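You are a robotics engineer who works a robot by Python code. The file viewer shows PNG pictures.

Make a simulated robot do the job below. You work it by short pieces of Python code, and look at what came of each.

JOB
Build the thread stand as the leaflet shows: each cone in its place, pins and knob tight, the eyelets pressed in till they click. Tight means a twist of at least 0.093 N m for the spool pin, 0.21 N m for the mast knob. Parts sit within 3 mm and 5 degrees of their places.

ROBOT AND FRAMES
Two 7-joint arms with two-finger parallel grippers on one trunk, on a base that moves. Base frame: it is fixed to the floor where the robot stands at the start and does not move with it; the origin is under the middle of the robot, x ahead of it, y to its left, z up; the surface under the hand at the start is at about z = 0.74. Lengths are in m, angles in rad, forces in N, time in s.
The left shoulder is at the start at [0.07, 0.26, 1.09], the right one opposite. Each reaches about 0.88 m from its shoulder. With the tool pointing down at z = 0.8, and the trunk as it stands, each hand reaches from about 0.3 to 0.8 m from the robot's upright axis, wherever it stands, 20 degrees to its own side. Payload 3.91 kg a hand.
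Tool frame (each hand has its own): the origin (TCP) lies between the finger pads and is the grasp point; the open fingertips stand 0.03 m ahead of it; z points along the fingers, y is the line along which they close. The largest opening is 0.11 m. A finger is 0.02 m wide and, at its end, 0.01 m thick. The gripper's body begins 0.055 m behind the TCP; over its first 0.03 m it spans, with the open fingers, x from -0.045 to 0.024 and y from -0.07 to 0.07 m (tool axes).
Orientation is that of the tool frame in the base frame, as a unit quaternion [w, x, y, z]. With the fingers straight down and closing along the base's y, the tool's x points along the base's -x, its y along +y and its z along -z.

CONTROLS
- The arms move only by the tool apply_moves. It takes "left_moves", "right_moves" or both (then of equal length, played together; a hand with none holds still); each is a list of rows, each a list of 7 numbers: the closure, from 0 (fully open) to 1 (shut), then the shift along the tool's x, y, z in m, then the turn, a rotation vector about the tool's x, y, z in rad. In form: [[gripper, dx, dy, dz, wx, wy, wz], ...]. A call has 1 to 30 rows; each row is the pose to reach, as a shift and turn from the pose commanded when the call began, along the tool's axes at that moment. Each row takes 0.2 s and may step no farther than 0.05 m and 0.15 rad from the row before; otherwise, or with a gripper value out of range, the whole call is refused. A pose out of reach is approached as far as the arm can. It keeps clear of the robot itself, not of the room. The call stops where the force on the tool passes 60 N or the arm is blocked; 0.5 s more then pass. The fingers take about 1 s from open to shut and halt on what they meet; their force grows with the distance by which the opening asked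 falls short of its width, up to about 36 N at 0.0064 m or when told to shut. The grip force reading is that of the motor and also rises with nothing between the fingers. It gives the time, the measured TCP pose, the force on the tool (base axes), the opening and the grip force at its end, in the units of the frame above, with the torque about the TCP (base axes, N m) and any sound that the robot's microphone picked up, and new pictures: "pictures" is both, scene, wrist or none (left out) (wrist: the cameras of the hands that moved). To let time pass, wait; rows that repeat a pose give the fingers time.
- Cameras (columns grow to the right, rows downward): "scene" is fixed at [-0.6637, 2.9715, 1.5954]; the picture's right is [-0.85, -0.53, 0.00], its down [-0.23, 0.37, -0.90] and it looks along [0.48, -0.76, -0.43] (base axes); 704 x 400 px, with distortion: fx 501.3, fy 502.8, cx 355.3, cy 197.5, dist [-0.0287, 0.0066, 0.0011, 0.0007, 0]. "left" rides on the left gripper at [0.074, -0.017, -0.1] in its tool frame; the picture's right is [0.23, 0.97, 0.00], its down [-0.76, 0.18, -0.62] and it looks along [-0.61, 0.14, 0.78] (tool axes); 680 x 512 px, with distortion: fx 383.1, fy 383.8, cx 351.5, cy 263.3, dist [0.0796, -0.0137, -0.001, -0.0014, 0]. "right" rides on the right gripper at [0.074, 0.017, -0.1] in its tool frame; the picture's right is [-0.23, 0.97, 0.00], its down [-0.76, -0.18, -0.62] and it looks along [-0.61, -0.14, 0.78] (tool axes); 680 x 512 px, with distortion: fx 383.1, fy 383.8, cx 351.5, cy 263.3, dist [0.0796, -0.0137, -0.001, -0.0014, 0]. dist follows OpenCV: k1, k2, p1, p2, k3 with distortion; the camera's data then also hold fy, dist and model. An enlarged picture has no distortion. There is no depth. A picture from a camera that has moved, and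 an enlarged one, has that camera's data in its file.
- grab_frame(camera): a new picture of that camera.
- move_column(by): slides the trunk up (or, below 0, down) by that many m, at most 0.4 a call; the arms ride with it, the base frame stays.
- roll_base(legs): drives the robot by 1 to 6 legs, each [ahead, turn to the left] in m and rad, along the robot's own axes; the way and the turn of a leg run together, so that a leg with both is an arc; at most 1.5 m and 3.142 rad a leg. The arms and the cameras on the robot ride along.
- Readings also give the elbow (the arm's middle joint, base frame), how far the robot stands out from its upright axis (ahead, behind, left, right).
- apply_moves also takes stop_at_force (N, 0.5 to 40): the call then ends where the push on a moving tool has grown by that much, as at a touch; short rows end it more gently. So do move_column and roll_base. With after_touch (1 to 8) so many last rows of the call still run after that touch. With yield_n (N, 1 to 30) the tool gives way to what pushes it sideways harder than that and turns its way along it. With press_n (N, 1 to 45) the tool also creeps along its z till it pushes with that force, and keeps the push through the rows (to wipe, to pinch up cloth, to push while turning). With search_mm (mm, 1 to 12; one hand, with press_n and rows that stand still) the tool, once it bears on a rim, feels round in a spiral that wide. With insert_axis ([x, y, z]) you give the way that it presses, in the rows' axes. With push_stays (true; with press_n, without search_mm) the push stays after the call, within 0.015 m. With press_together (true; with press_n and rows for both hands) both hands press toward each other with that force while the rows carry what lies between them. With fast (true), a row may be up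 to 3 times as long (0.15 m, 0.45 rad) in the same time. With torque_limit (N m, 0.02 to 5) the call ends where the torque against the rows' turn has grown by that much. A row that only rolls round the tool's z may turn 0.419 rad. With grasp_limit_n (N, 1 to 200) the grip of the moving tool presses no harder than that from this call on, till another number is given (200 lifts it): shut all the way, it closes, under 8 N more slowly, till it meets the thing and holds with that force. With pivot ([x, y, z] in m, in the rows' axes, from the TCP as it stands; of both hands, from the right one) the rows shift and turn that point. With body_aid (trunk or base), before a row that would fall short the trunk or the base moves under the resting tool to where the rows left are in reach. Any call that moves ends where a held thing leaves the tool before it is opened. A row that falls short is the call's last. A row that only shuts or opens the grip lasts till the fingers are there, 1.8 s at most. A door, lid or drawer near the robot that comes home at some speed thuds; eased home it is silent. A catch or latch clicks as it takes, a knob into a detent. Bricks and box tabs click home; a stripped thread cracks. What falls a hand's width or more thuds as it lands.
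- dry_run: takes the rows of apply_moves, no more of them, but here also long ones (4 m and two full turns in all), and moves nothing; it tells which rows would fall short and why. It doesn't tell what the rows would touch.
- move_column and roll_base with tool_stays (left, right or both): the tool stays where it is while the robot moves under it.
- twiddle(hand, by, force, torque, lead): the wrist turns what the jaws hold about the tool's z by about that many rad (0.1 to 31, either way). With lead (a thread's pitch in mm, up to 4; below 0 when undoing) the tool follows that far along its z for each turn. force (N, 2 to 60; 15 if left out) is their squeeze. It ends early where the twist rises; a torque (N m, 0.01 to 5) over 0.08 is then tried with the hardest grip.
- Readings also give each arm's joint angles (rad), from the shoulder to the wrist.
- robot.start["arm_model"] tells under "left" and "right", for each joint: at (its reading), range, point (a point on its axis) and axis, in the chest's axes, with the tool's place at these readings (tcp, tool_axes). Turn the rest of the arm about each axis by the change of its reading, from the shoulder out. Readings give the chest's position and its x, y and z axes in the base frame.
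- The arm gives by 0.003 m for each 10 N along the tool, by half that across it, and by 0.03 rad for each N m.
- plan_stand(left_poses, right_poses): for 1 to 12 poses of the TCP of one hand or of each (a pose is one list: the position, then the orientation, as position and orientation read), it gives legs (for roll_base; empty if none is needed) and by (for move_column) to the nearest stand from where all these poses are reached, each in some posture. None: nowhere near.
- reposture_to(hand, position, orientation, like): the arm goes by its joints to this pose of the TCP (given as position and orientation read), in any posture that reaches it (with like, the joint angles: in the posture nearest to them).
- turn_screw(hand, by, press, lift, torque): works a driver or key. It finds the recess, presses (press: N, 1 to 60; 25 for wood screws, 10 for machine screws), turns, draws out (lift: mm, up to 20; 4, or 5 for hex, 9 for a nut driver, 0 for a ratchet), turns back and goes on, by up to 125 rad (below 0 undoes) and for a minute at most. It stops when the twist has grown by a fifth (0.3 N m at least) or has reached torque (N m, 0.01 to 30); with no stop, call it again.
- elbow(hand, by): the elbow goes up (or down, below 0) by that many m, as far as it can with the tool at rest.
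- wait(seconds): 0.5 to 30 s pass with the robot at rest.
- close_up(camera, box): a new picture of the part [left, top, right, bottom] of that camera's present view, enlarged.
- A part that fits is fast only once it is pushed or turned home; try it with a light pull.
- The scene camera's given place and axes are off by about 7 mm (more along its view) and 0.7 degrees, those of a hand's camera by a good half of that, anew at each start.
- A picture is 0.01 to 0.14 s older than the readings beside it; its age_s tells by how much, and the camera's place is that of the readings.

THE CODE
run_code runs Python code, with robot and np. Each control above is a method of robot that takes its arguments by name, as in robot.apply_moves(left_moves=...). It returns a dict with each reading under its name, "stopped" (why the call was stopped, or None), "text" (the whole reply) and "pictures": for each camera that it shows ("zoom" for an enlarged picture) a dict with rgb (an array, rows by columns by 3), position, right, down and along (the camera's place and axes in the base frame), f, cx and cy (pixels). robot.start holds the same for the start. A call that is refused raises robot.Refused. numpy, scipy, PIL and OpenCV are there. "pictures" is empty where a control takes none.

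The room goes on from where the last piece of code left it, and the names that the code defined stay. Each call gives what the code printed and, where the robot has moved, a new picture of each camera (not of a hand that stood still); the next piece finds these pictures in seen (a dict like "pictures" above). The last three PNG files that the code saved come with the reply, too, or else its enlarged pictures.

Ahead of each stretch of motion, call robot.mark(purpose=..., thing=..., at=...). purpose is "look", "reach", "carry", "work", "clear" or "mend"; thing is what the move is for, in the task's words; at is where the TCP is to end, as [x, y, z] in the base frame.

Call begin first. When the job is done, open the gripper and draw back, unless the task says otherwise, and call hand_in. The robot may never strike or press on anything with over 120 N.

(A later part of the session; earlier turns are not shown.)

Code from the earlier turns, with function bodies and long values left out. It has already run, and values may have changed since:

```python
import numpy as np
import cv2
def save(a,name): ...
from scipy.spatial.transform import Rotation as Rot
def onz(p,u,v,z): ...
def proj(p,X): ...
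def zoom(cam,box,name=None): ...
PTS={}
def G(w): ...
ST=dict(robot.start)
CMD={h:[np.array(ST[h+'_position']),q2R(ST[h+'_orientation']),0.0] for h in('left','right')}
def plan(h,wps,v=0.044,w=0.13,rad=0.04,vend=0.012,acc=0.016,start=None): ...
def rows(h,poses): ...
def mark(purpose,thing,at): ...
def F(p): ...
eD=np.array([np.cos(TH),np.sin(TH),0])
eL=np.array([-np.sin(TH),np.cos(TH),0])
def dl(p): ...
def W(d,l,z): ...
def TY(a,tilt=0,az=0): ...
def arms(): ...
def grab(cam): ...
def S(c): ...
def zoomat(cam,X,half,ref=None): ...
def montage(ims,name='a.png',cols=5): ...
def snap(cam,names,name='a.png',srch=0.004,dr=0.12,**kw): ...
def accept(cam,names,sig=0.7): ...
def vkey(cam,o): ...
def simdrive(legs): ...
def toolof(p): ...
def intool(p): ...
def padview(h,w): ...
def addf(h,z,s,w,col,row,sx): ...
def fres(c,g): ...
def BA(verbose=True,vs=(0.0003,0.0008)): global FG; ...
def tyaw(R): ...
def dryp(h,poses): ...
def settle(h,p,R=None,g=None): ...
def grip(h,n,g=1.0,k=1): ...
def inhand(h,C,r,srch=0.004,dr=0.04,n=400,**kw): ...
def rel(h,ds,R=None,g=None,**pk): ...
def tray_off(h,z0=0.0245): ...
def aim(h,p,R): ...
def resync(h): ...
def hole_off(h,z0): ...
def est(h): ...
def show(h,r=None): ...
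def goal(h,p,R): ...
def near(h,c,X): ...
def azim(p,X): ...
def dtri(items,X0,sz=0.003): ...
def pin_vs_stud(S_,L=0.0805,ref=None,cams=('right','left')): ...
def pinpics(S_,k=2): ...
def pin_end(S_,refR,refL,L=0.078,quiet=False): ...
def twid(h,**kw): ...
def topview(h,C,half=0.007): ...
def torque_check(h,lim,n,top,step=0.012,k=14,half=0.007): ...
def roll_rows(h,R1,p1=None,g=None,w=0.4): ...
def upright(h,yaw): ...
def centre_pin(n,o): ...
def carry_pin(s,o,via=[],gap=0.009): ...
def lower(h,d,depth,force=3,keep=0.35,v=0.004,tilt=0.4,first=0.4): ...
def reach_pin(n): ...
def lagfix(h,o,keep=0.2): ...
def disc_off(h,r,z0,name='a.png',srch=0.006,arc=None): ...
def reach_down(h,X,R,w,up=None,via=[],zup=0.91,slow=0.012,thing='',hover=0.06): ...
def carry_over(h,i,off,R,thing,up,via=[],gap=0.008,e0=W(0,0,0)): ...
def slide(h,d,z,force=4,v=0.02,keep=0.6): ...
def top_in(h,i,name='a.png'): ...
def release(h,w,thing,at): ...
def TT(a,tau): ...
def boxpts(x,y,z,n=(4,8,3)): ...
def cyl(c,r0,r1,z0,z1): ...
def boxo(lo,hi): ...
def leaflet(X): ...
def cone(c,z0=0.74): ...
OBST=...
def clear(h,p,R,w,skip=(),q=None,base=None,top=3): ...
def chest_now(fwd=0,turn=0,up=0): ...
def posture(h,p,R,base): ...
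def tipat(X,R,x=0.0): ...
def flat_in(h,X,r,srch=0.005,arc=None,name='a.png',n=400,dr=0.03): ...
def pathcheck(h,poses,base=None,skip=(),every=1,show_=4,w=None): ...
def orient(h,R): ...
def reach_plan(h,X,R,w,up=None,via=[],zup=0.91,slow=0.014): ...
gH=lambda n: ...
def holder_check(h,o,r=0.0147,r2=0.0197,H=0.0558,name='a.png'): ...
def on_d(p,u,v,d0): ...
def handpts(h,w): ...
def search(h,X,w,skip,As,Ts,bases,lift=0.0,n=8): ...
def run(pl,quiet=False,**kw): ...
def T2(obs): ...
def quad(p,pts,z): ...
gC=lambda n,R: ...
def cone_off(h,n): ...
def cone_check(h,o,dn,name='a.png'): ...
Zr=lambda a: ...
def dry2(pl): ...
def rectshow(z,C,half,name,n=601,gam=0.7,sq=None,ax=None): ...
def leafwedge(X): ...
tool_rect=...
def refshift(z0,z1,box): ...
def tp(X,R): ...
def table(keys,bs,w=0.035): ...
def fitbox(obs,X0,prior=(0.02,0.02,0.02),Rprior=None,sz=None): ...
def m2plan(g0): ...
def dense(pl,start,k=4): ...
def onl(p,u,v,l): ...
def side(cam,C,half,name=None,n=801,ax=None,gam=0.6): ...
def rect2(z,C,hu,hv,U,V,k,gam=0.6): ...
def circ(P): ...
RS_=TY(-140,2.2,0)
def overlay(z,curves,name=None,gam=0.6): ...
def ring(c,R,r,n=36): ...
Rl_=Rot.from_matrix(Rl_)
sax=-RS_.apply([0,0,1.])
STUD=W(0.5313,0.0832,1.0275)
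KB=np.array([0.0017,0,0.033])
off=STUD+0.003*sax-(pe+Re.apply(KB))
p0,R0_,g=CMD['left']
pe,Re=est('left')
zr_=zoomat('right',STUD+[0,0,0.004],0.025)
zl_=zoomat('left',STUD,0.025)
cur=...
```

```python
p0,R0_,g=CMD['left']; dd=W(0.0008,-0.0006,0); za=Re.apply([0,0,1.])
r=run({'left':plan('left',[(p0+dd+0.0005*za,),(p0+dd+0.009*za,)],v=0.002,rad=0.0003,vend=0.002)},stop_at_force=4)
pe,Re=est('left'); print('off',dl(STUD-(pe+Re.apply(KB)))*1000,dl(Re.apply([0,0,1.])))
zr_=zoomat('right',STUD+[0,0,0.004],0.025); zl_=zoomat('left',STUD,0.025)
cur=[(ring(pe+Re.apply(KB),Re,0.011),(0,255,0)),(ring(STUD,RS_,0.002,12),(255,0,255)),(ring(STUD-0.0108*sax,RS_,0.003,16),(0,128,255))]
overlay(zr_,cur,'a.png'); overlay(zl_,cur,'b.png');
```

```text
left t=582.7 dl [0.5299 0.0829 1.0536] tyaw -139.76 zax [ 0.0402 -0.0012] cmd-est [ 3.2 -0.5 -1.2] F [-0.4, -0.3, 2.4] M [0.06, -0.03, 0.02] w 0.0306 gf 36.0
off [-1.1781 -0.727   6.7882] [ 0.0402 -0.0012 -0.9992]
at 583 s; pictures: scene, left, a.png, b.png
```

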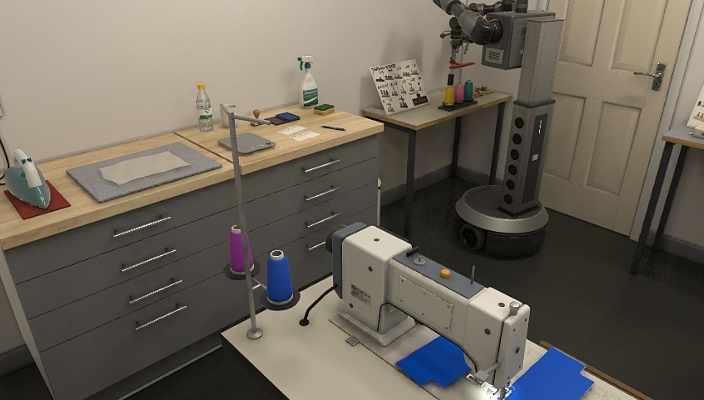

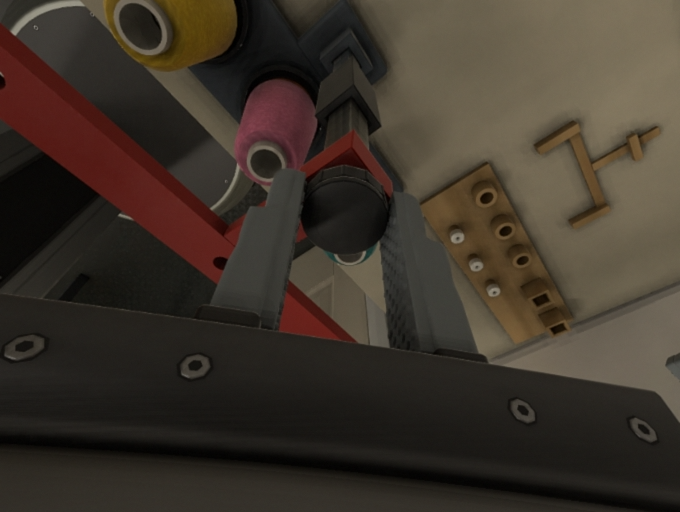

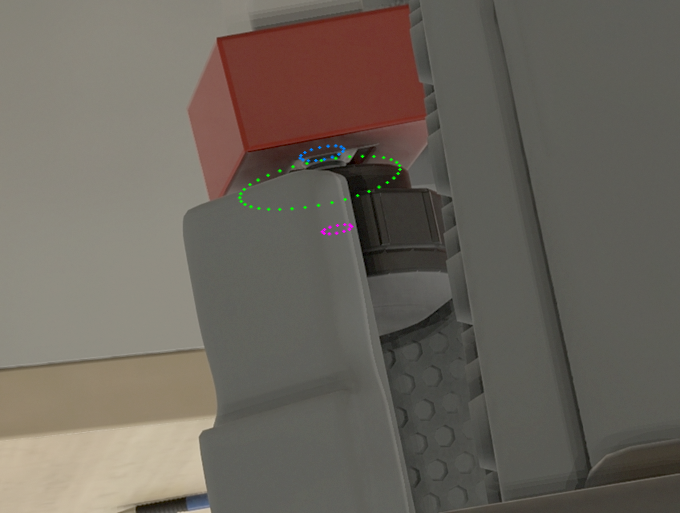

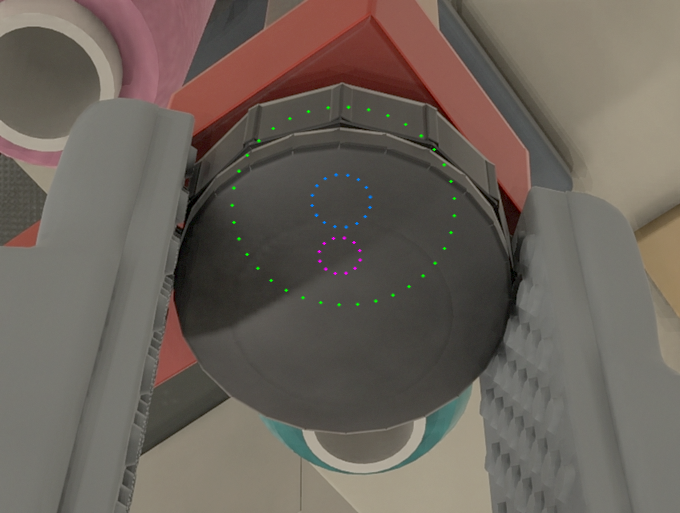

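```python
zbase0=zoom('right',[290,0,520,173])
p0,R0_,g=CMD['left']; mark('work','mast knob',p0-[0,0,0.004])
run({'left':[(p0,R0_,G(0.039))]})
pe,Re=est('left'); tool_rect('left',[0,0,0.017+pe[2]-1.0536],0.022,'a.png',sq=0.032,gam=0.45); print(dl(pe))
zr_=zoomat('right',STUD+[0,0,0.004],0.025); save(zr_['rgb'],'b.png')
```

```text
left t=583.7 dl [0.5299 0.0815 1.0536] tyaw -139.85 zax [ 0.0416 -0.0008] cmd-est [ 3.2  0.8 -1.2] F [-0.8, -0.6, 0.3] M [-0.06, 0.0, -0.03] w 0.0388 gf 0.0
[0.5299 0.0815 1.0536]
at 584 s; pictures: scene, left, a.png, b.png
```

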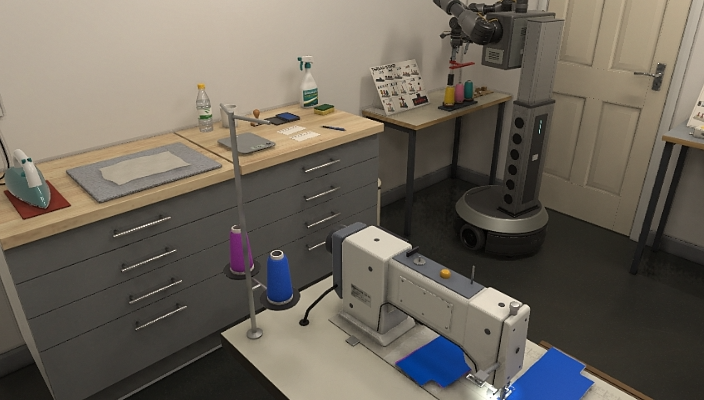

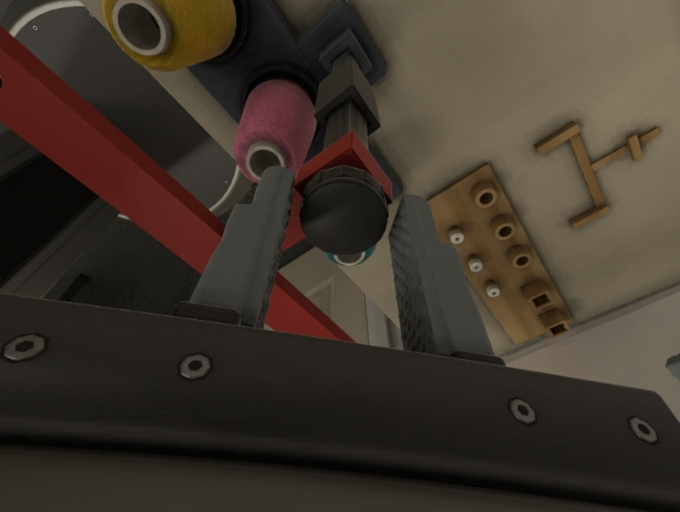

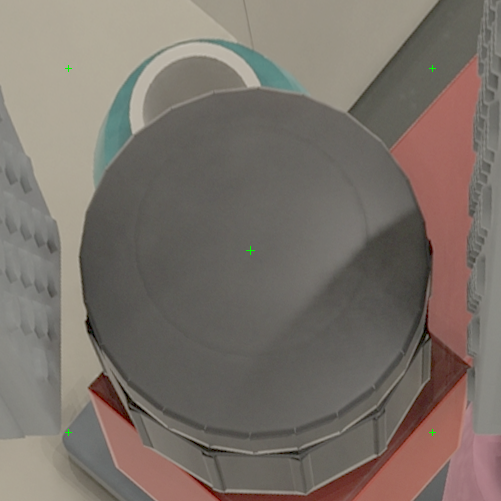

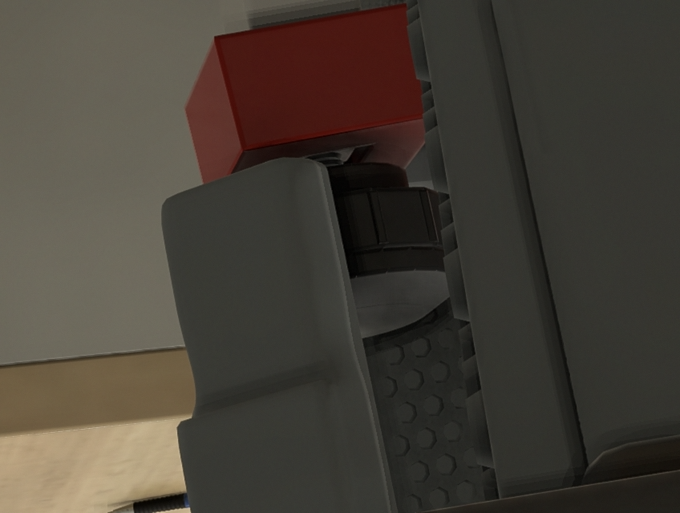

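```python
p0,R0_,g=CMD['left']
run({'left':[(p0+Re.apply([0.0014,-0.0004,-0.0007]),R0_,g)]})
tool_rect('left',[0,0,0.017+est('left')[0][2]-1.0536],0.022,'a.png',sq=0.032,gam=0.45)
r=twid('left',by=12.0,force=20,torque=0.08,lead=1.0)
zr_=zoomat('right',STUD+[0,0,0.004],0.025); save(zr_['rgb'],'b.png')
```

```text
left t=584.1 dl [0.5303 0.0834 1.0541] tyaw -139.71 zax [ 0.0419 -0.0006] cmd-est [ 3.5  0.2 -1. ] F [0.2, -0.1, 0.9] M [0.03, 0.0, 0.02] w 0.0388 gf 0.1
left t=625.8 dl [0.5318 0.0835 1.0515] tyaw 72.81 zax [ 0.0503 -0.0099] cmd-est [0. 0. 0.] F [0.5, -0.7, -0.5] M [0.02, -0.01, -0.03] w 0.048 gf 0.0
    fingers rolled: 12.008
    strokes: 5
at 626 s; pictures: scene, left, a.png, b.png
```

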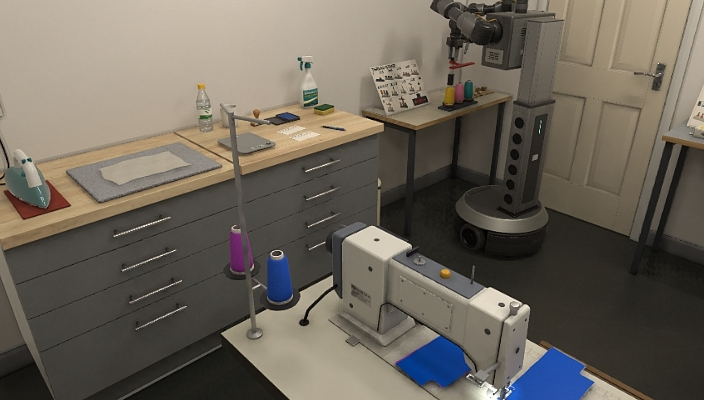

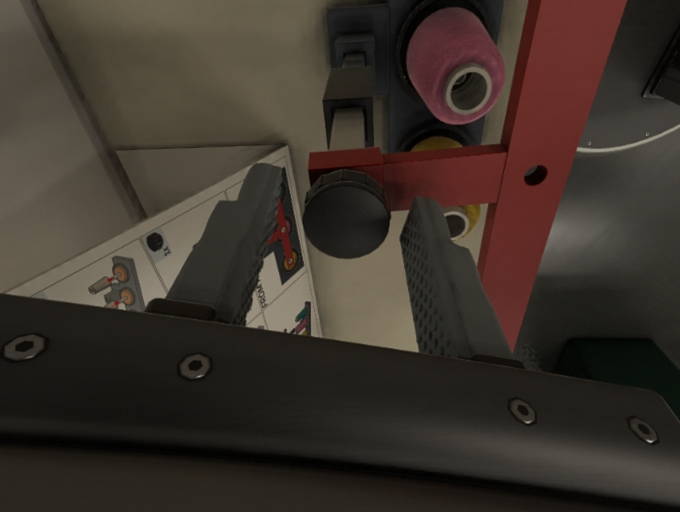

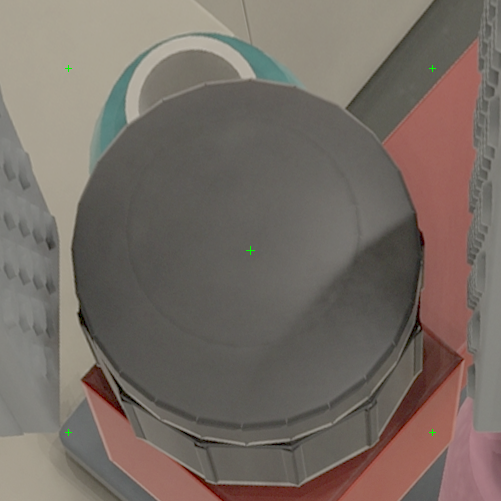

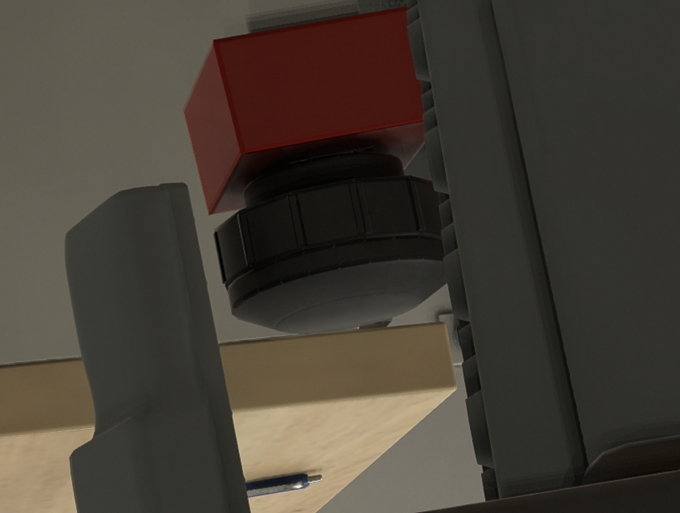

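```python
r=twid('left',by=16.0,force=20,torque=0.08,lead=1.0)
zr_=zoomat('right',STUD+[0,0,0.004],0.025); save(zr_['rgb'],'b.png'); arms()
```

```text
left t=682.8 dl [0.5304 0.0837 1.0485] tyaw 87.57 zax [ 0.0384 -0.0085] cmd-est [0. 0. 0.] F [0.4, 0.7, -0.2] M [-0.01, 0.01, -0.02] w 0.048 gf 0.0
    fingers rolled: 12.758
    strokes: 6
    stopped: the twist at the wrist rose to the torque asked for
left q [1.881, -0.038, -1.852, 1.492, -1.297, 0.293, -1.489] elbow dl [0.4776 0.3158 1.3595] tcp dl [0.5305 0.0842 1.0479]
right q [1.796, 0.377, -1.965, 1.096, -1.164, 0.913, 0.37] elbow dl [ 0.377  -0.2627  1.3233] tcp dl [ 0.5873 -0.0873  1.0639]
chest [0.0569, 0.1649, 1.2515] base [0.0579, 0.1636, -0.407] out [0.718, 0.284, 0.323, 0.455]
at 683 s; pictures: scene, left, b.png
```

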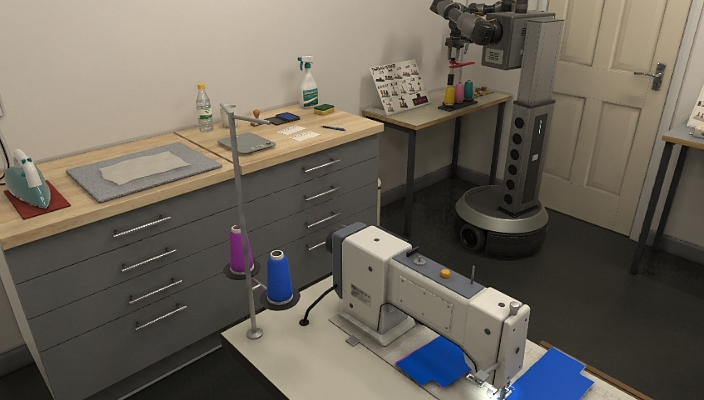

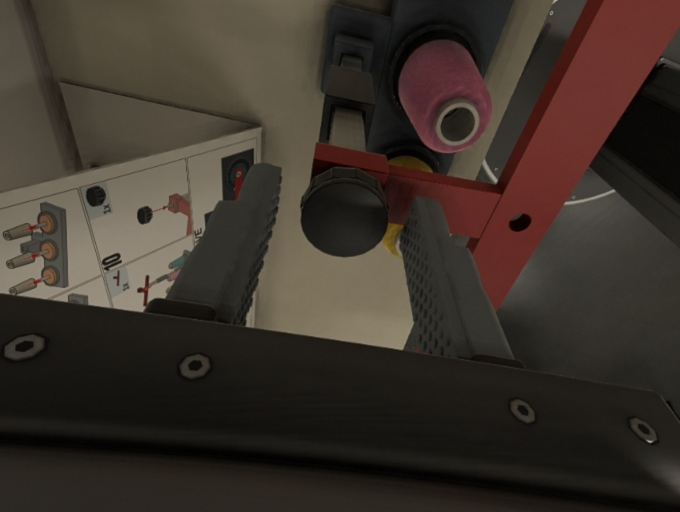

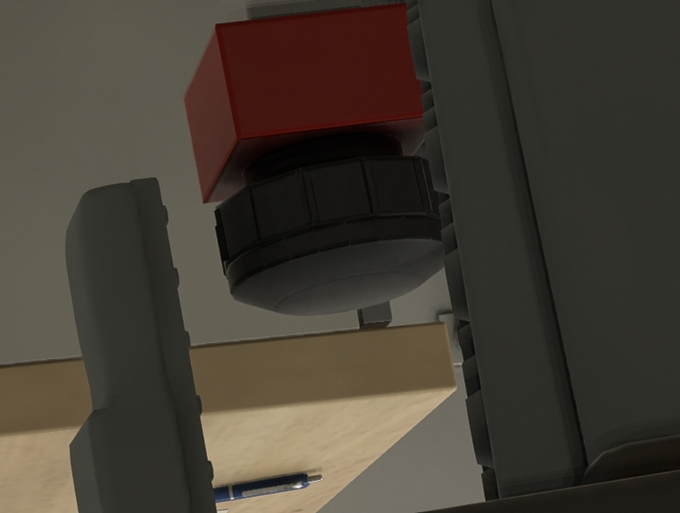

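```python
def standyaw():
    z=zoomat('right',W(0.50,0.0,0.95),0.1); return z
b0=grab('left'); r0=grab('right')
p0,R0_,g=CMD['left']; p1_=p0+[0,0,0.0015]
mark('work','mast knob',p1_)
run({'left':[(p1_,R0_,G(0.04)),(p1_,R0_,1.0)]},grasp_limit_n=200)
m0=np.array(ST['left_moment']); y0=tyaw(est('left')[1]); k0=zoomat('right',STUD+[0,0,0.004],0.025)
r=run({'left':[(p1_,R0_*Rot.from_rotvec([0,0,0.025*(i+1)]),1.0) for i in range(10)]},torque_limit=0.29)
print('turned deg',y0-tyaw(est('left')[1]),'moment',m0,ST['left_moment'])
k1=zoomat('right',STUD+[0,0,0.004],0.025); r1=grab('right')
montage([k0['rgb'],k1['rgb'],r0['rgb'],r1['rgb']],'a.png',2)
```

```text
left t=684.2 dl [0.532  0.0841 1.0508] tyaw 87.59 zax [ 0.038  -0.0075] cmd-est [-1.5 -0.5 -0.8] F [0.0, 0.5, -0.1] M [-0.03, -0.06, -0.02] w 0.0309 gf 35.8
left t=687.2 dl [0.5304 0.0835 1.0491] tyaw 73.63 zax [ 0.0398 -0.0108] cmd-est [0.  0.2 0.9] F [2.4, 0.2, -1.0] M [-0.01, -0.07, 0.21] w 0.0309 gf 35.5
turned deg 13.956303022407809 moment [-0.03 -0.06 -0.02] [-0.01, -0.07, 0.21]
at 687 s; pictures: scene, left, a.png
```

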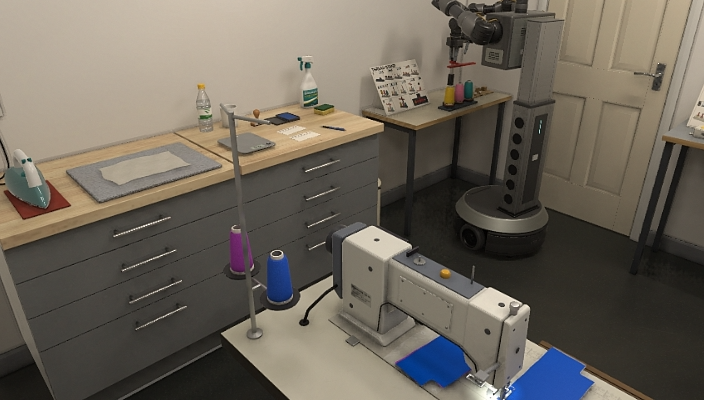

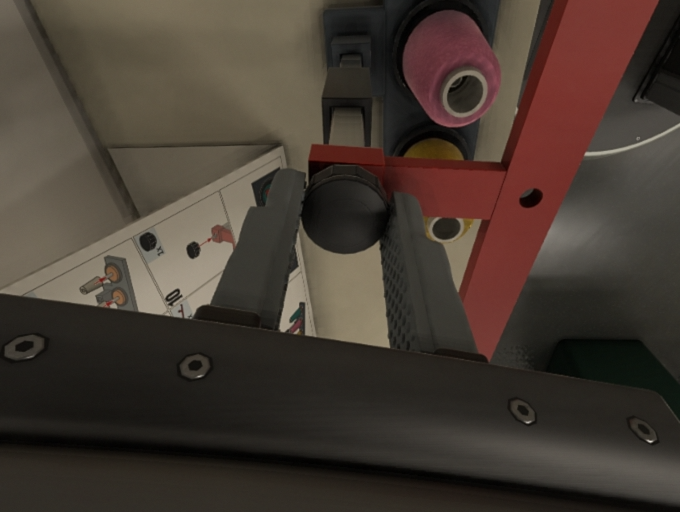

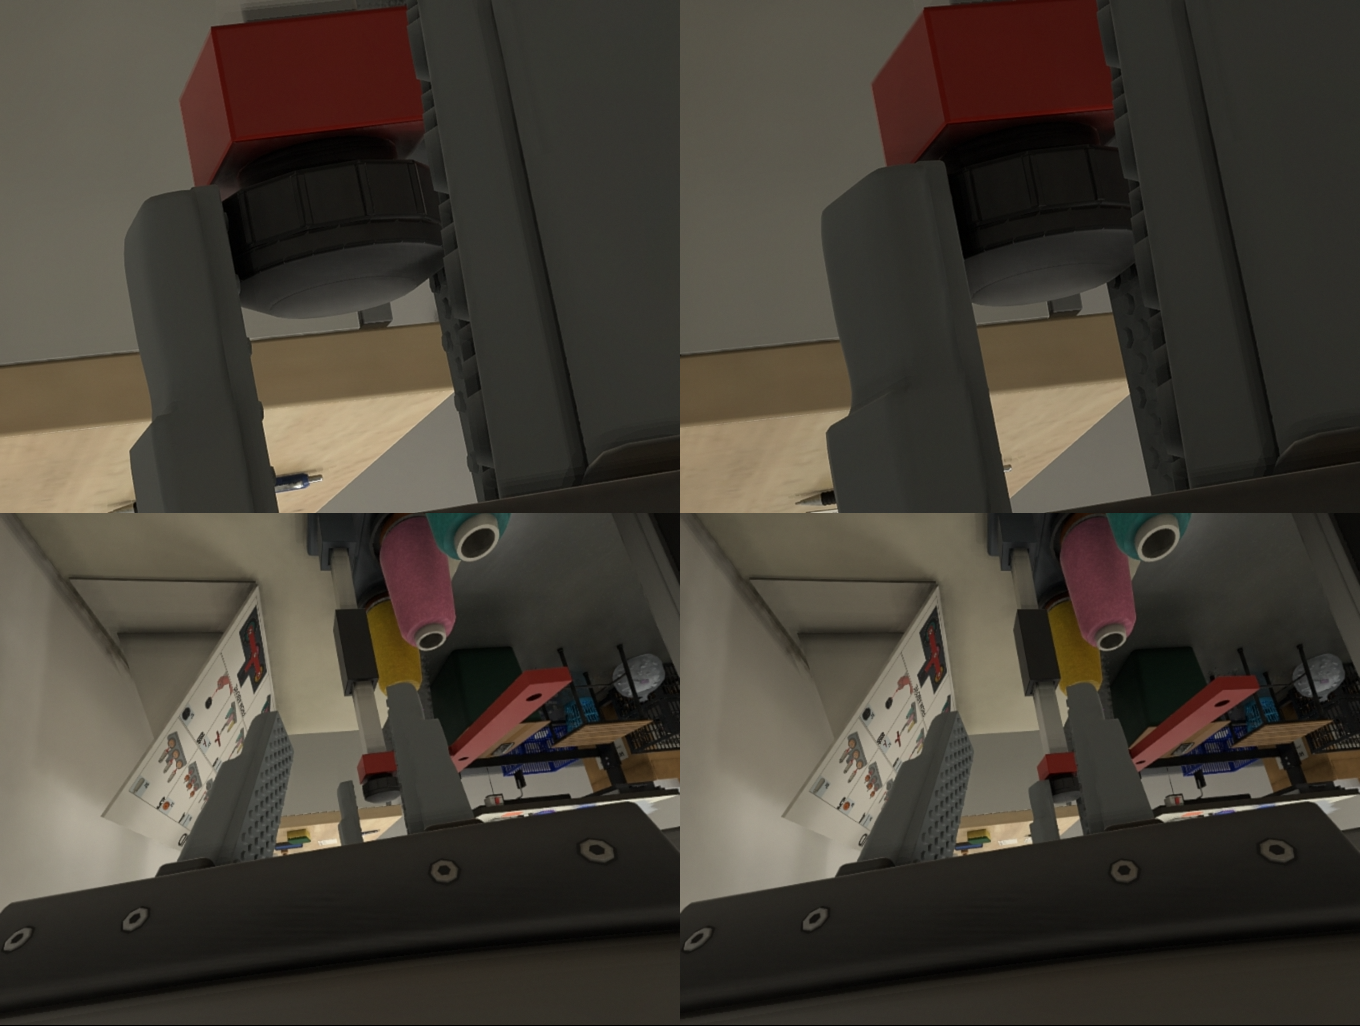

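```python
ms=[robot.wait(seconds=0.5)['left_moment'][2] for i in range(1)]; print(ms)
p0,R0_,g=CMD['left']; y0=tyaw(est('left')[1])
r=run({'left':[(p0,R0_*Rot.from_rotvec([0,0,0.015*(i+1)]),1.0) for i in range(8)]},torque_limit=0.11)
print('turned deg',y0-tyaw(est('left')[1]),'moment',ST['left_moment'])
g1=grab('left'); r2=grab('right')
im=rect2(g1,W(0.49,0.08,1.006),0.14,0.07,-eL,eD,4000); save(im,'a.png'); save(r2['rgb'],'b.png')
```

```text
[0.2]
left t=690.3 dl [0.5308 0.0837 1.0505] tyaw 67.02 zax [ 0.0391 -0.0111] cmd-est [-0.4 -0.1 -0.5] F [1.5, -0.4, -0.3] M [0.01, -0.07, 0.3] w 0.0309 gf 35.9
turned deg 6.635936960601725 moment [0.01, -0.07, 0.3]
at 690 s; pictures: scene, left, a.png, b.png
```

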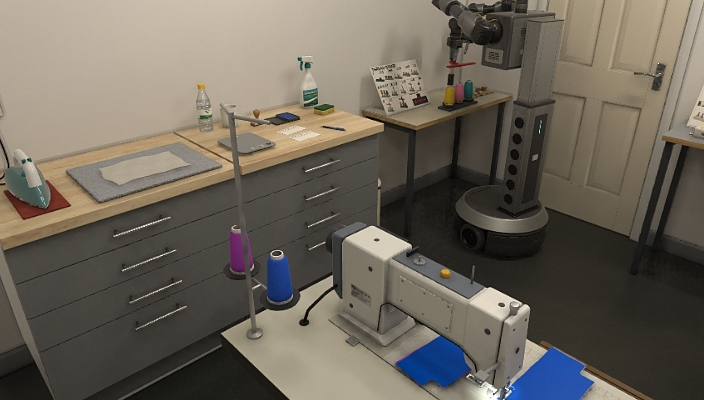

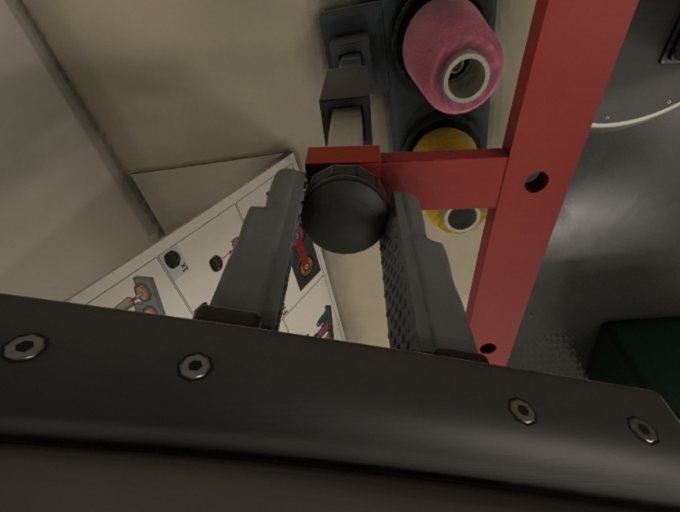

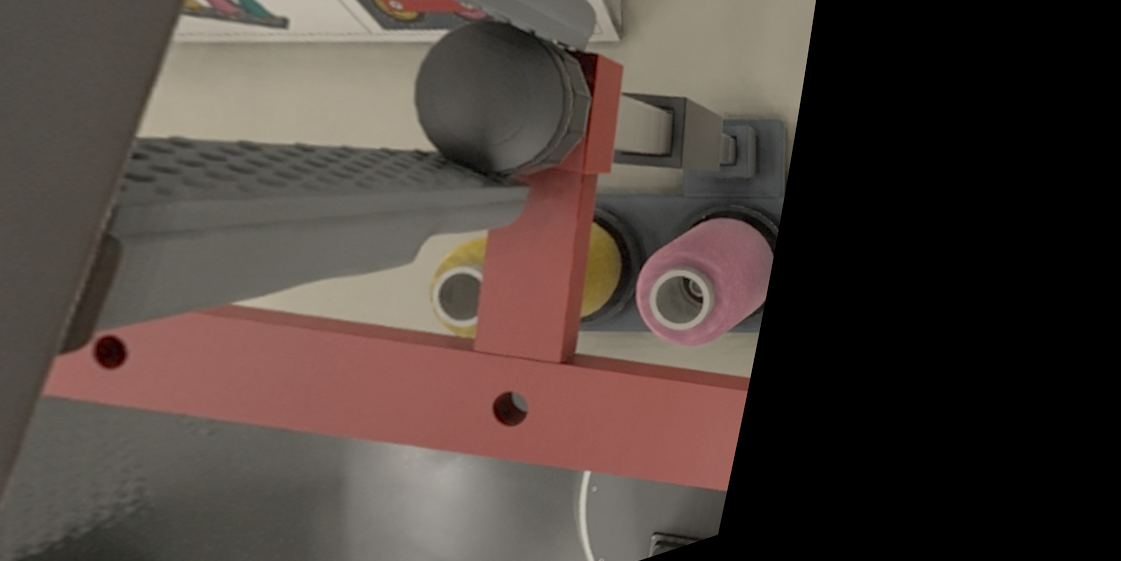

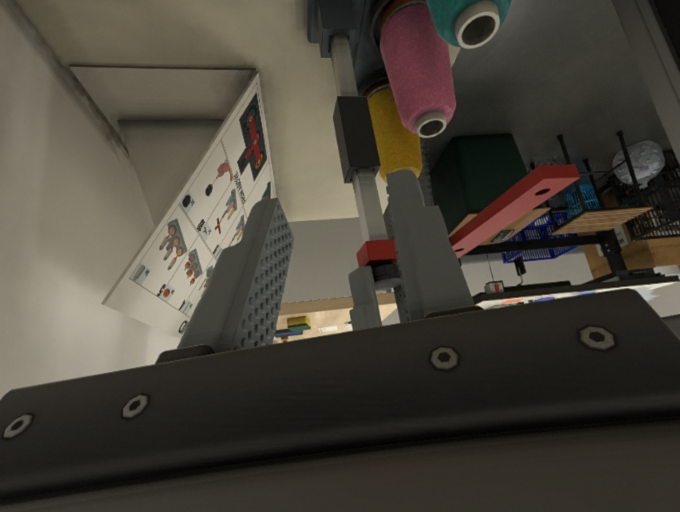

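```python
p0,R0_,g=CMD['left']; y0=tyaw(est('left')[1])
mark('work','red arm',p0)
r=run({'left':[(p0,R0_*Rot.from_rotvec([0,0,-0.015*(i+1)]),1.0) for i in range(2)]})
p0,R0_,g=CMD['left']
r=run({'left':[(p0,R0_*Rot.from_rotvec([0,0,-0.015*(i+1)]),1.0) for i in range(7)]},torque_limit=0.09)
print('turned deg',y0-tyaw(est('left')[1]),'moment',ST['left_moment'])
g1=grab('left'); r2=grab('right')
im=rect2(g1,W(0.49,0.08,1.006),0.14,0.07,-eL,eD,4000); save(im,'a.png'); save(r2['rgb'],'b.png')
```

```text
left t=690.9 dl [0.5308 0.0842 1.0505] tyaw 68.45 zax [ 0.0415 -0.0065] cmd-est [-0.3 -0.5 -0.5] F [1.1, -0.7, -0.3] M [0.02, -0.06, 0.16] w 0.0309 gf 36.1
left t=692.5 dl [0.5307 0.0852 1.0505] tyaw 73.89 zax [ 0.0412 -0.0128] cmd-est [-0.3 -1.5 -0.5] F [1.3, -0.4, -0.1] M [-0.02, -0.06, -0.02] w 0.0309 gf 35.5
turned deg -6.871532112559549 moment [-0.02, -0.06, -0.02]
at 692 s; pictures: scene, left, a.png, b.png
```

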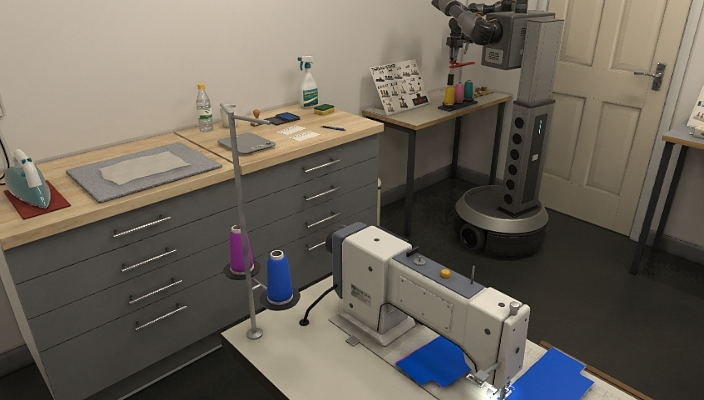

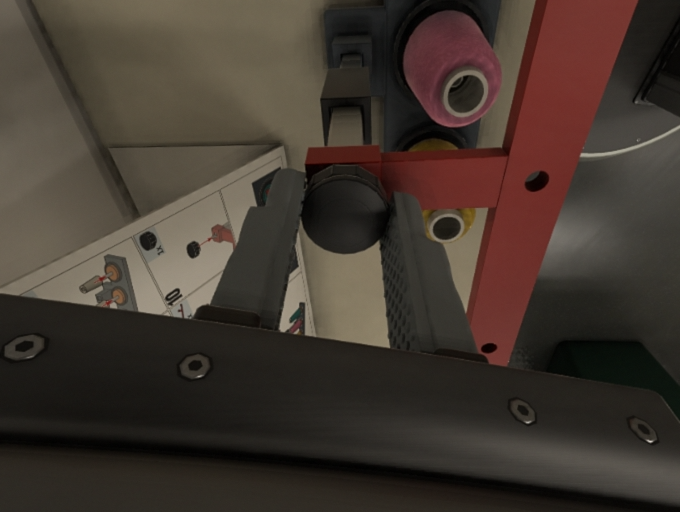

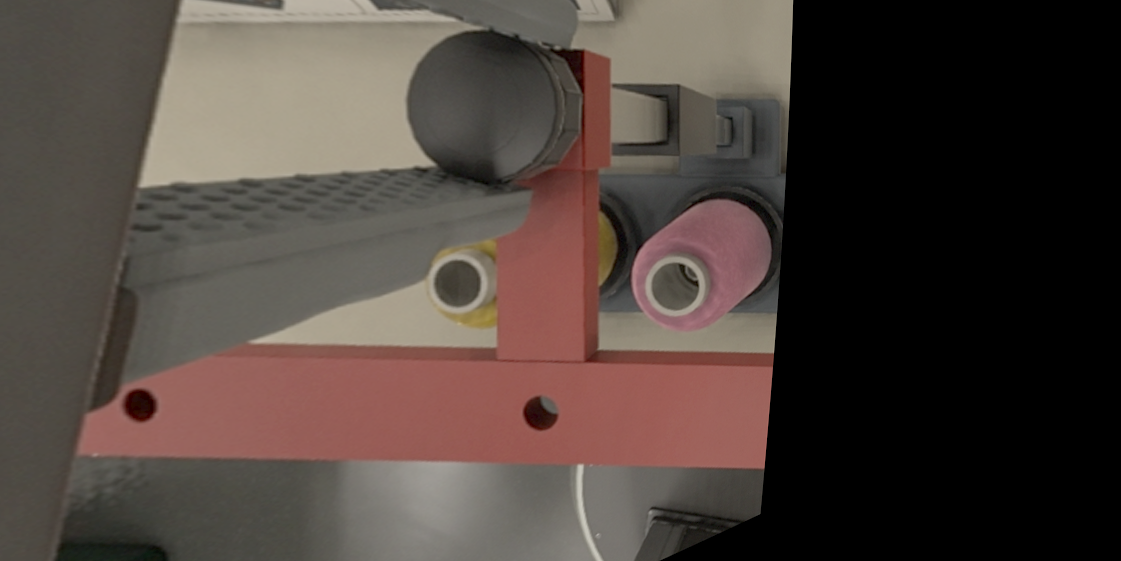

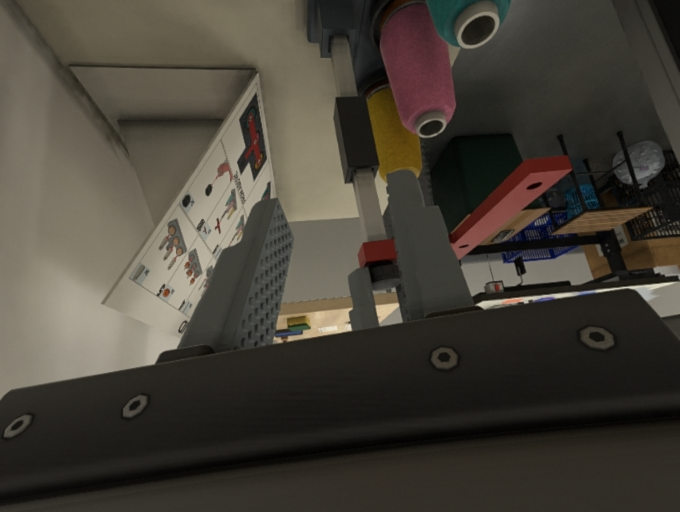

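```python
OBST['knob']=cyl((0.531,0.0845),0.017,0.017,1.017,1.034); OBST.pop('stud',None)
OBST['bar']=boxo((0.441,-0.034,0.995),(0.474,0.202,1.009))
keys={}
for a in (30,60,90,120,150):
    keys['pickE1 %d'%a]=('right',W(0.5304,-0.154,0.767),TT(a,0),('table',))
    keys['pickE3 %d'%a]=('right',W(0.5284,-0.264,0.767),TT(a,0),('table',))
    keys['plL %d'%a]=('right',W(0.458,0.185,1.02),TY(a,2.2,0),('bar',))
    keys['plM %d'%a]=('right',W(0.457,0.085,1.02),TY(a,2.2,0),('bar','stem'))
    keys['plR %d'%a]=('right',W(0.455,-0.015,1.02),TY(a,2.2,0),('bar',))
keys['park']=('left',W(0.47,0.36,1.05),TT(-90,45),())
keys['park2']=('left',W(0.50,0.36,1.05),TT(-98,45),())
table(dict(sorted(keys.items())),[(0,0,0)],0.028)
for k in('E1','E2','E3'): print(k,dl(PTS[k]))
ze_=zoomat('left',W(0.53,-0.2,0.765),0.05)
```

```text
(0, 0, 0)         
park             0.26 148 bar/fin  
park2            0.45 150 bar/fin  
pickE1 120       0.42 72 bar/wri   
pickE1 150       0.44 64 teal/bod  
pickE1 30        0.44 54 teal/bod  
pickE1 60        0.42 54 teal/bod  
pickE1 90        0.43 66 teal/bod  
pickE3 120       0.44 42 rwal/elb  
pickE3 150       0.44 42 rwal/elb  
pickE3 30        0.43 42 rwal/elb  
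pickE3 60        0.44 42 rwal/elb  
pickE3 90        0.43 42 rwal/elb  
plL 120          0.17 75 stem/fin  
plL 150          0.17 65 stem/fin  
plL 30           0.18 63 stem/fin  
plL 60           0.17 69 stem/fin  
plL 90           0.17 80 stem/fin  
plM 120          0.40 26 knob/fin  
plM 150          0.40 37 knob/fin  
plM 30           0.26 37 knob/fin  
plM 60           0.40 26 knob/fin  
plM 90           0.40 27 knob/fin  
plR 120          0.41 65 stem/fin  
plR 150          0.42 60 stem/fin  
plR 30           0.39 63 stem/fin  
plR 60           0.43 72 stem/fin  
plR 90           0.44 76 stem/fin  
E1 [ 0.5304 -0.1531  0.768 ]
E2 [ 0.5297 -0.2075  0.768 ]
E3 [ 0.5284 -0.2632  0.768 ]
at 692 s; pictures: none, as the robot has not moved
```

```python
p0,R0_,g=CMD['left']
PL_=W(0.50,0.36,1.05); RL_=TT(-98,45)
pL=plan('left',[(p0+[0,0,0.035],None,G(0.048)),(W(0.525,0.16,1.10),TT(135,0),G(0.06)),(W(0.515,0.26,1.095),TT(200,10),G(0.075)),(PL_,RL_,G(0.09))],rad=0.03,start=(p0,R0_,G(0.046)))
RE=TT(100,0); E1=W(0.5304,-0.1545,0.768); hovE=E1+[0,0,0.075]
pR=plan('right',[(W(0.56,-0.13,0.98),orient('right',TT(103,12))),(hovE,orient('right',RE),G(0.03))],rad=0.04)
print(len(pL),len(pR)); c1=pathcheck('left',pL[1:]); c2=pathcheck('right',pR); ok=dry2({'left':pL,'right':pR})
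assert ok and c1>10 and c2>25
release('left',0.046,'mast knob',PL_)
mark('reach','eyelet',hovE)
r=run({'left':pL,'right':pR}); arms()
ze1=zoomat('right',E1,0.022); save(ze1['rgb'],'a.png')
```

```text
30 9
left min joint margin 0.35 [(22, 'knob', 'finger', [0.53, 0.09, 1.08]), (36, 'hub', 'finger', [0.53, 0.09, 1.08]), (42, 'stem', 'finger', [0.53, 0.09, 1.08]), (49, 'bar', 'finger', [0.53, 0.09, 1.08])]
right min joint margin 0.39 [(73, 'bar', 'wrist', [0.53, -0.15, 0.84]), (73, 'table', 'finger', [0.53, -0.15, 0.84]), (77, 'teal3', 'body', [0.53, -0.15, 0.84]), (78, 'rwall', 'elbow', [0.55, -0.14, 0.94])]
left hand would fall short: row 28, 29, 30 (row 28: joint 7 at its end (1 is at the shoulder); short by 0.003 m and 1.815 rad; another posture of the arm reaches the last pose; with body_aid the robot looks for a place from which the rows are in reach)
Traceback (most recent call last):
  File "code179", line 7, in <module>
    assert ok and c1>10 and c2>25
           ^^^^^^^^^^^^^^^^^^^^^^
AssertionError
at 692 s; pictures: scene
```

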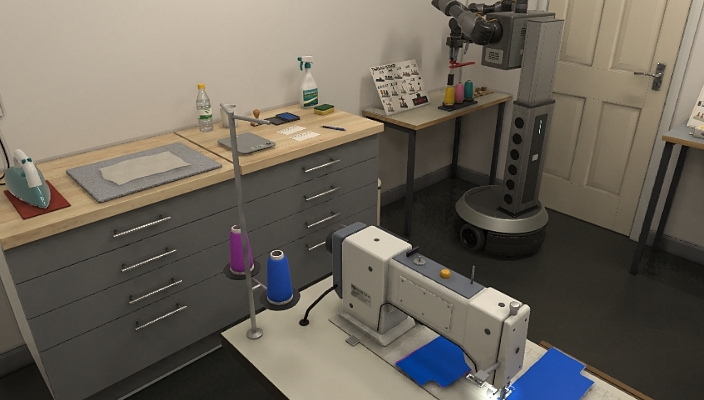

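```python
_rows0=rows
def rows(h,poses):
    out=[list(r) for r in _rows0(h,poses)]; prev=np.zeros(3)
    for r in out:
        v=np.array(r[4:7]); n=np.linalg.norm(v)
        if n>1e-6:
            v2=v*(1-2*np.pi/n)
            if np.linalg.norm(v2-prev)<np.linalg.norm(v-prev): v=v2
        r[4:7]=[float(a) for a in v]; prev=v
    return out
print(np.round(rows('left',pL)[-5:],3))
ok=dry2({'left':pL,'right':pR})
```

```text
[[ 0.214 -0.236  0.095 -0.014 -0.974 -0.024 -2.866]
 [ 0.201 -0.244  0.099 -0.01  -1.081 -0.005 -2.935]
 [ 0.192 -0.251  0.102 -0.007 -1.166  0.01  -2.985]
 [ 0.185 -0.255  0.104 -0.005 -1.224  0.021 -3.017]
 [ 0.182 -0.257  0.105 -0.004 -1.256  0.027 -3.034]]
every row is in reach
at 692 s; pictures: scene
```

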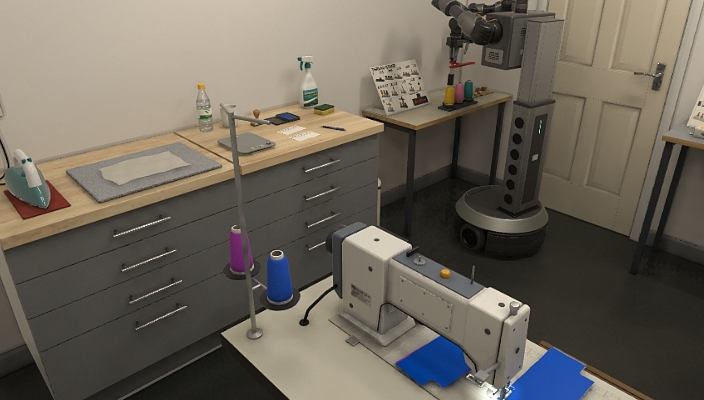

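```python
release('left',0.046,'mast knob',PL_)
mark('reach','eyelet',hovE)
r=run({'left':pL,'right':pR}); arms()
ze1=zoomat('right',E1,0.022); save(ze1['rgb'],'a.png')
```

```text
left t=699.7 dl [0.4991 0.3599 1.0501] tyaw -97.70 zax [-0.0955 -0.7074] cmd-est [ 0.9  0.1 -0.1] F [0.1, 0.2, -0.1] M [-0.03, -0.03, -0.04] w 0.0899 gf 0.0
right t=699.7 dl [ 0.5315 -0.1531  0.84  ] tyaw 100.08 zax [-0.0048 -0.0001] cmd-est [-1.1 -1.4  3. ] F [0.5, -1.0, -0.2] M [0.03, 0.01, 0.02] w 0.0302 gf 0.1
left q [1.719, 1.168, -1.826, 2.075, -0.759, 0.44, 1.082] elbow dl [0.3558 0.7228 1.2704] tcp dl [0.4999 0.3602 1.0496]
right q [1.527, 0.422, -2.091, 1.422, -1.037, 0.04, 0.682] elbow dl [ 0.3711 -0.2823  1.2231] tcp dl [ 0.5313 -0.1531  0.839 ]
chest [0.0565, 0.1649, 1.2546] base [0.0579, 0.1636, -0.407] out [0.622, 0.284, 0.67, 0.473]
at 700 s; pictures: scene, right, left, a.png
```

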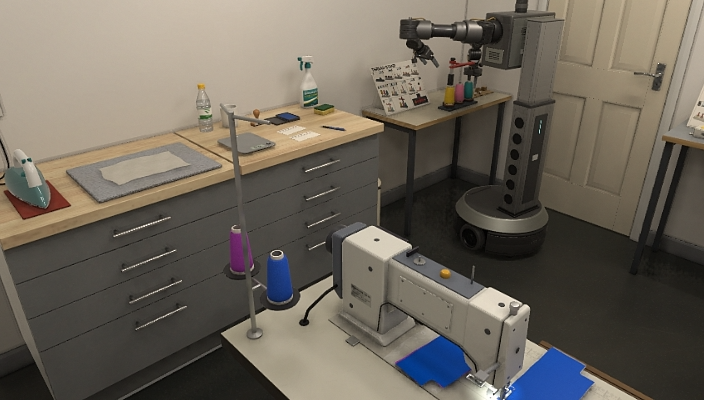

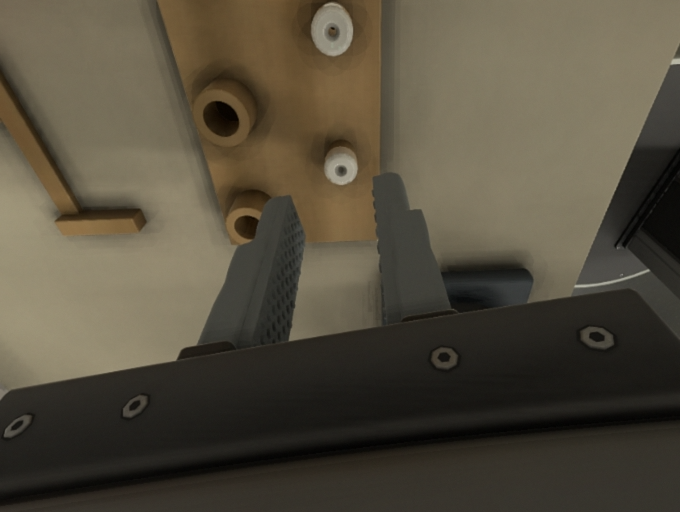

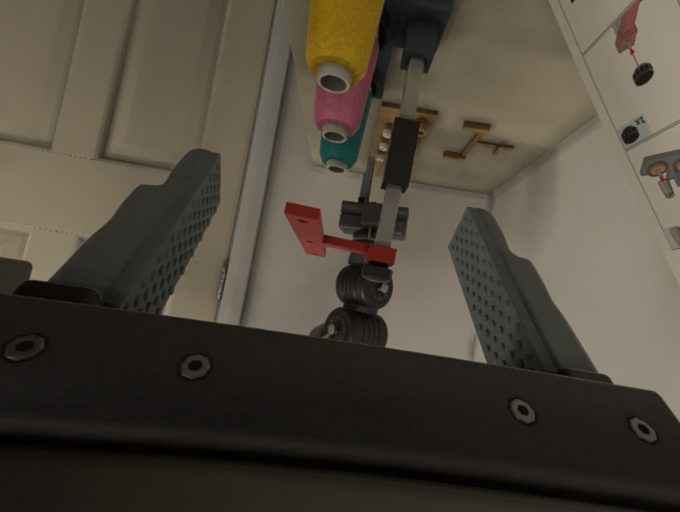

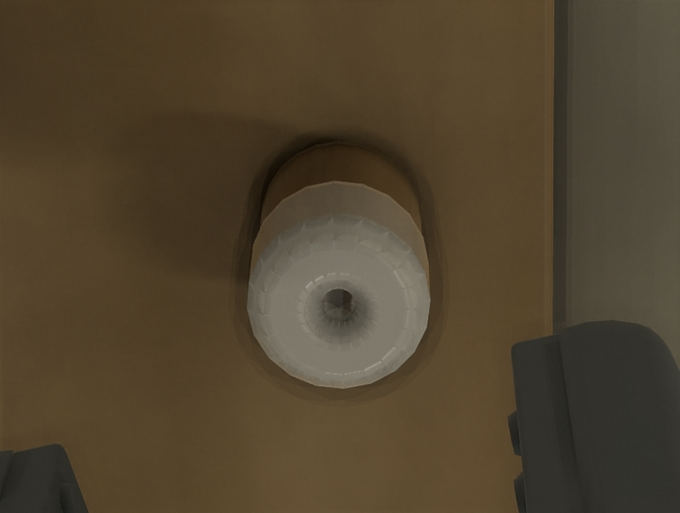

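```python
zle=zoomat('left',E1,0.01); save(zle['rgb'],'a.png')
ze2=zoomat('right',W(0.5297,-0.2085,0.768),0.02); save(ze2['rgb'],'b.png')
zbar=zoom('left',[270,190,400,288],'c.png')
for z in (0.766,0.768,0.770): print(z,dl(onz(F(ze1),339,313,z)))
```

```text
0.766 [ 0.5309 -0.1483  0.766 ]
0.768 [ 0.5308 -0.1492  0.768 ]
0.77 [ 0.5307 -0.1501  0.77  ]
at 700 s; pictures: a.png, b.png, c.png
```

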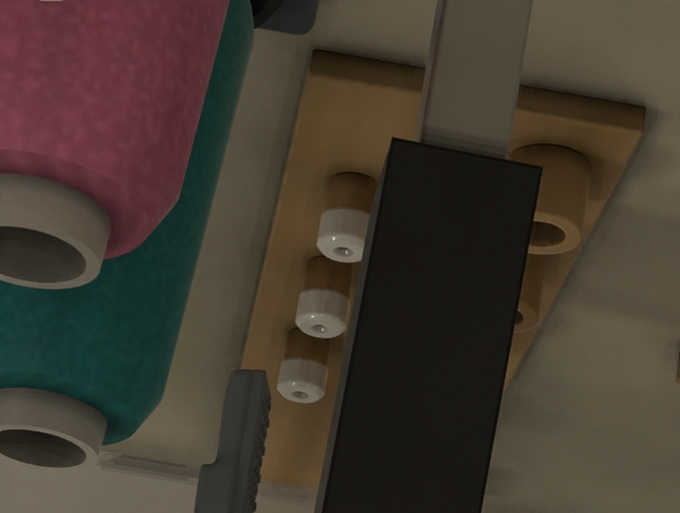

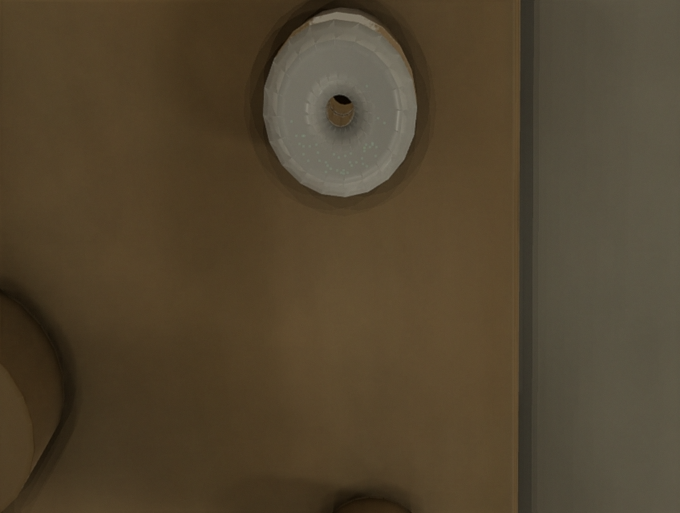

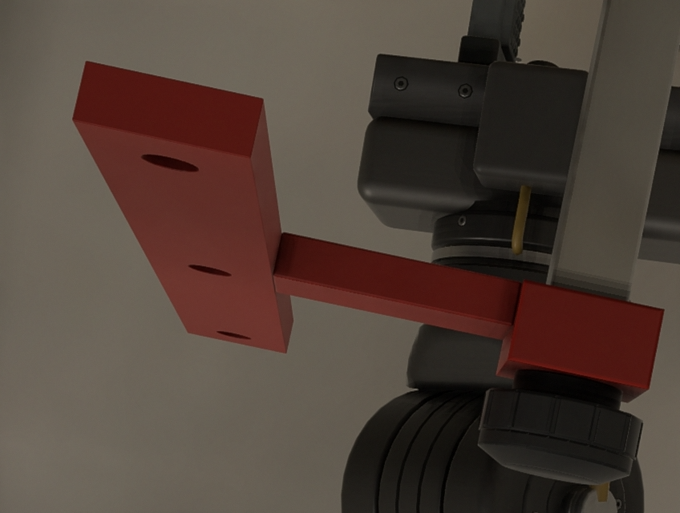

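```python
X,e=T2([(ze1,339,313),(zle,342,248)]); print('top',X,e)
zt=X[2]
print('head lower near edge (left cam)',onl(zle,346,209,X[1]+0.0072),' cup foot',onl(zle,352,172,X[1]+0.0072))
print('head lower edge (right cam)',onl(ze1,338,182,X[1]-0.0072), 'width',np.linalg.norm(onz(F(ze1),248,302,zt-0.002)-onz(F(ze1),431,302,zt-0.002)))
print('E2',dl(onz(F(ze2),341,114,zt)),'left',dl(onz(F(zle),320,325,zt)),'E3',dl(onz(F(zle),300,391,zt)))
for (u,v),l in zip([(170,163),(209,270),(233,335)],[0.185,0.085,-0.015]): print('hole',onl(zbar,u,v,l))
print('bar end',[onl(zbar,u,v,0.2005) for u,v in [(86,61),(263,98),(251,156),(73,119)]])
```

```text
top [ 0.5304 -0.1496  0.7688] [0.0004, 0.0004]
head lower near edge (left cam) [ 0.529  -0.1424  0.7606]  cup foot [ 0.529  -0.1424  0.7495]
head lower edge (right cam) [ 0.5305 -0.1568  0.7571] width 0.01609823734200917
E2 [ 0.5299 -0.205   0.7688] left [ 0.5295 -0.2039  0.7688] E3 [ 0.5287 -0.2582  0.7688]
hole [0.4602 0.185  1.0069]
hole [0.4578 0.085  1.0066]
hole [ 0.4556 -0.015   1.0065]
bar end [array([0.4479, 0.2005, 0.9974]), array([0.4737, 0.2005, 0.9985]), array([0.4735, 0.2005, 1.0071]), array([0.4477, 0.2005, 1.006 ])]
at 700 s; pictures: none, as the robot has not moved
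```

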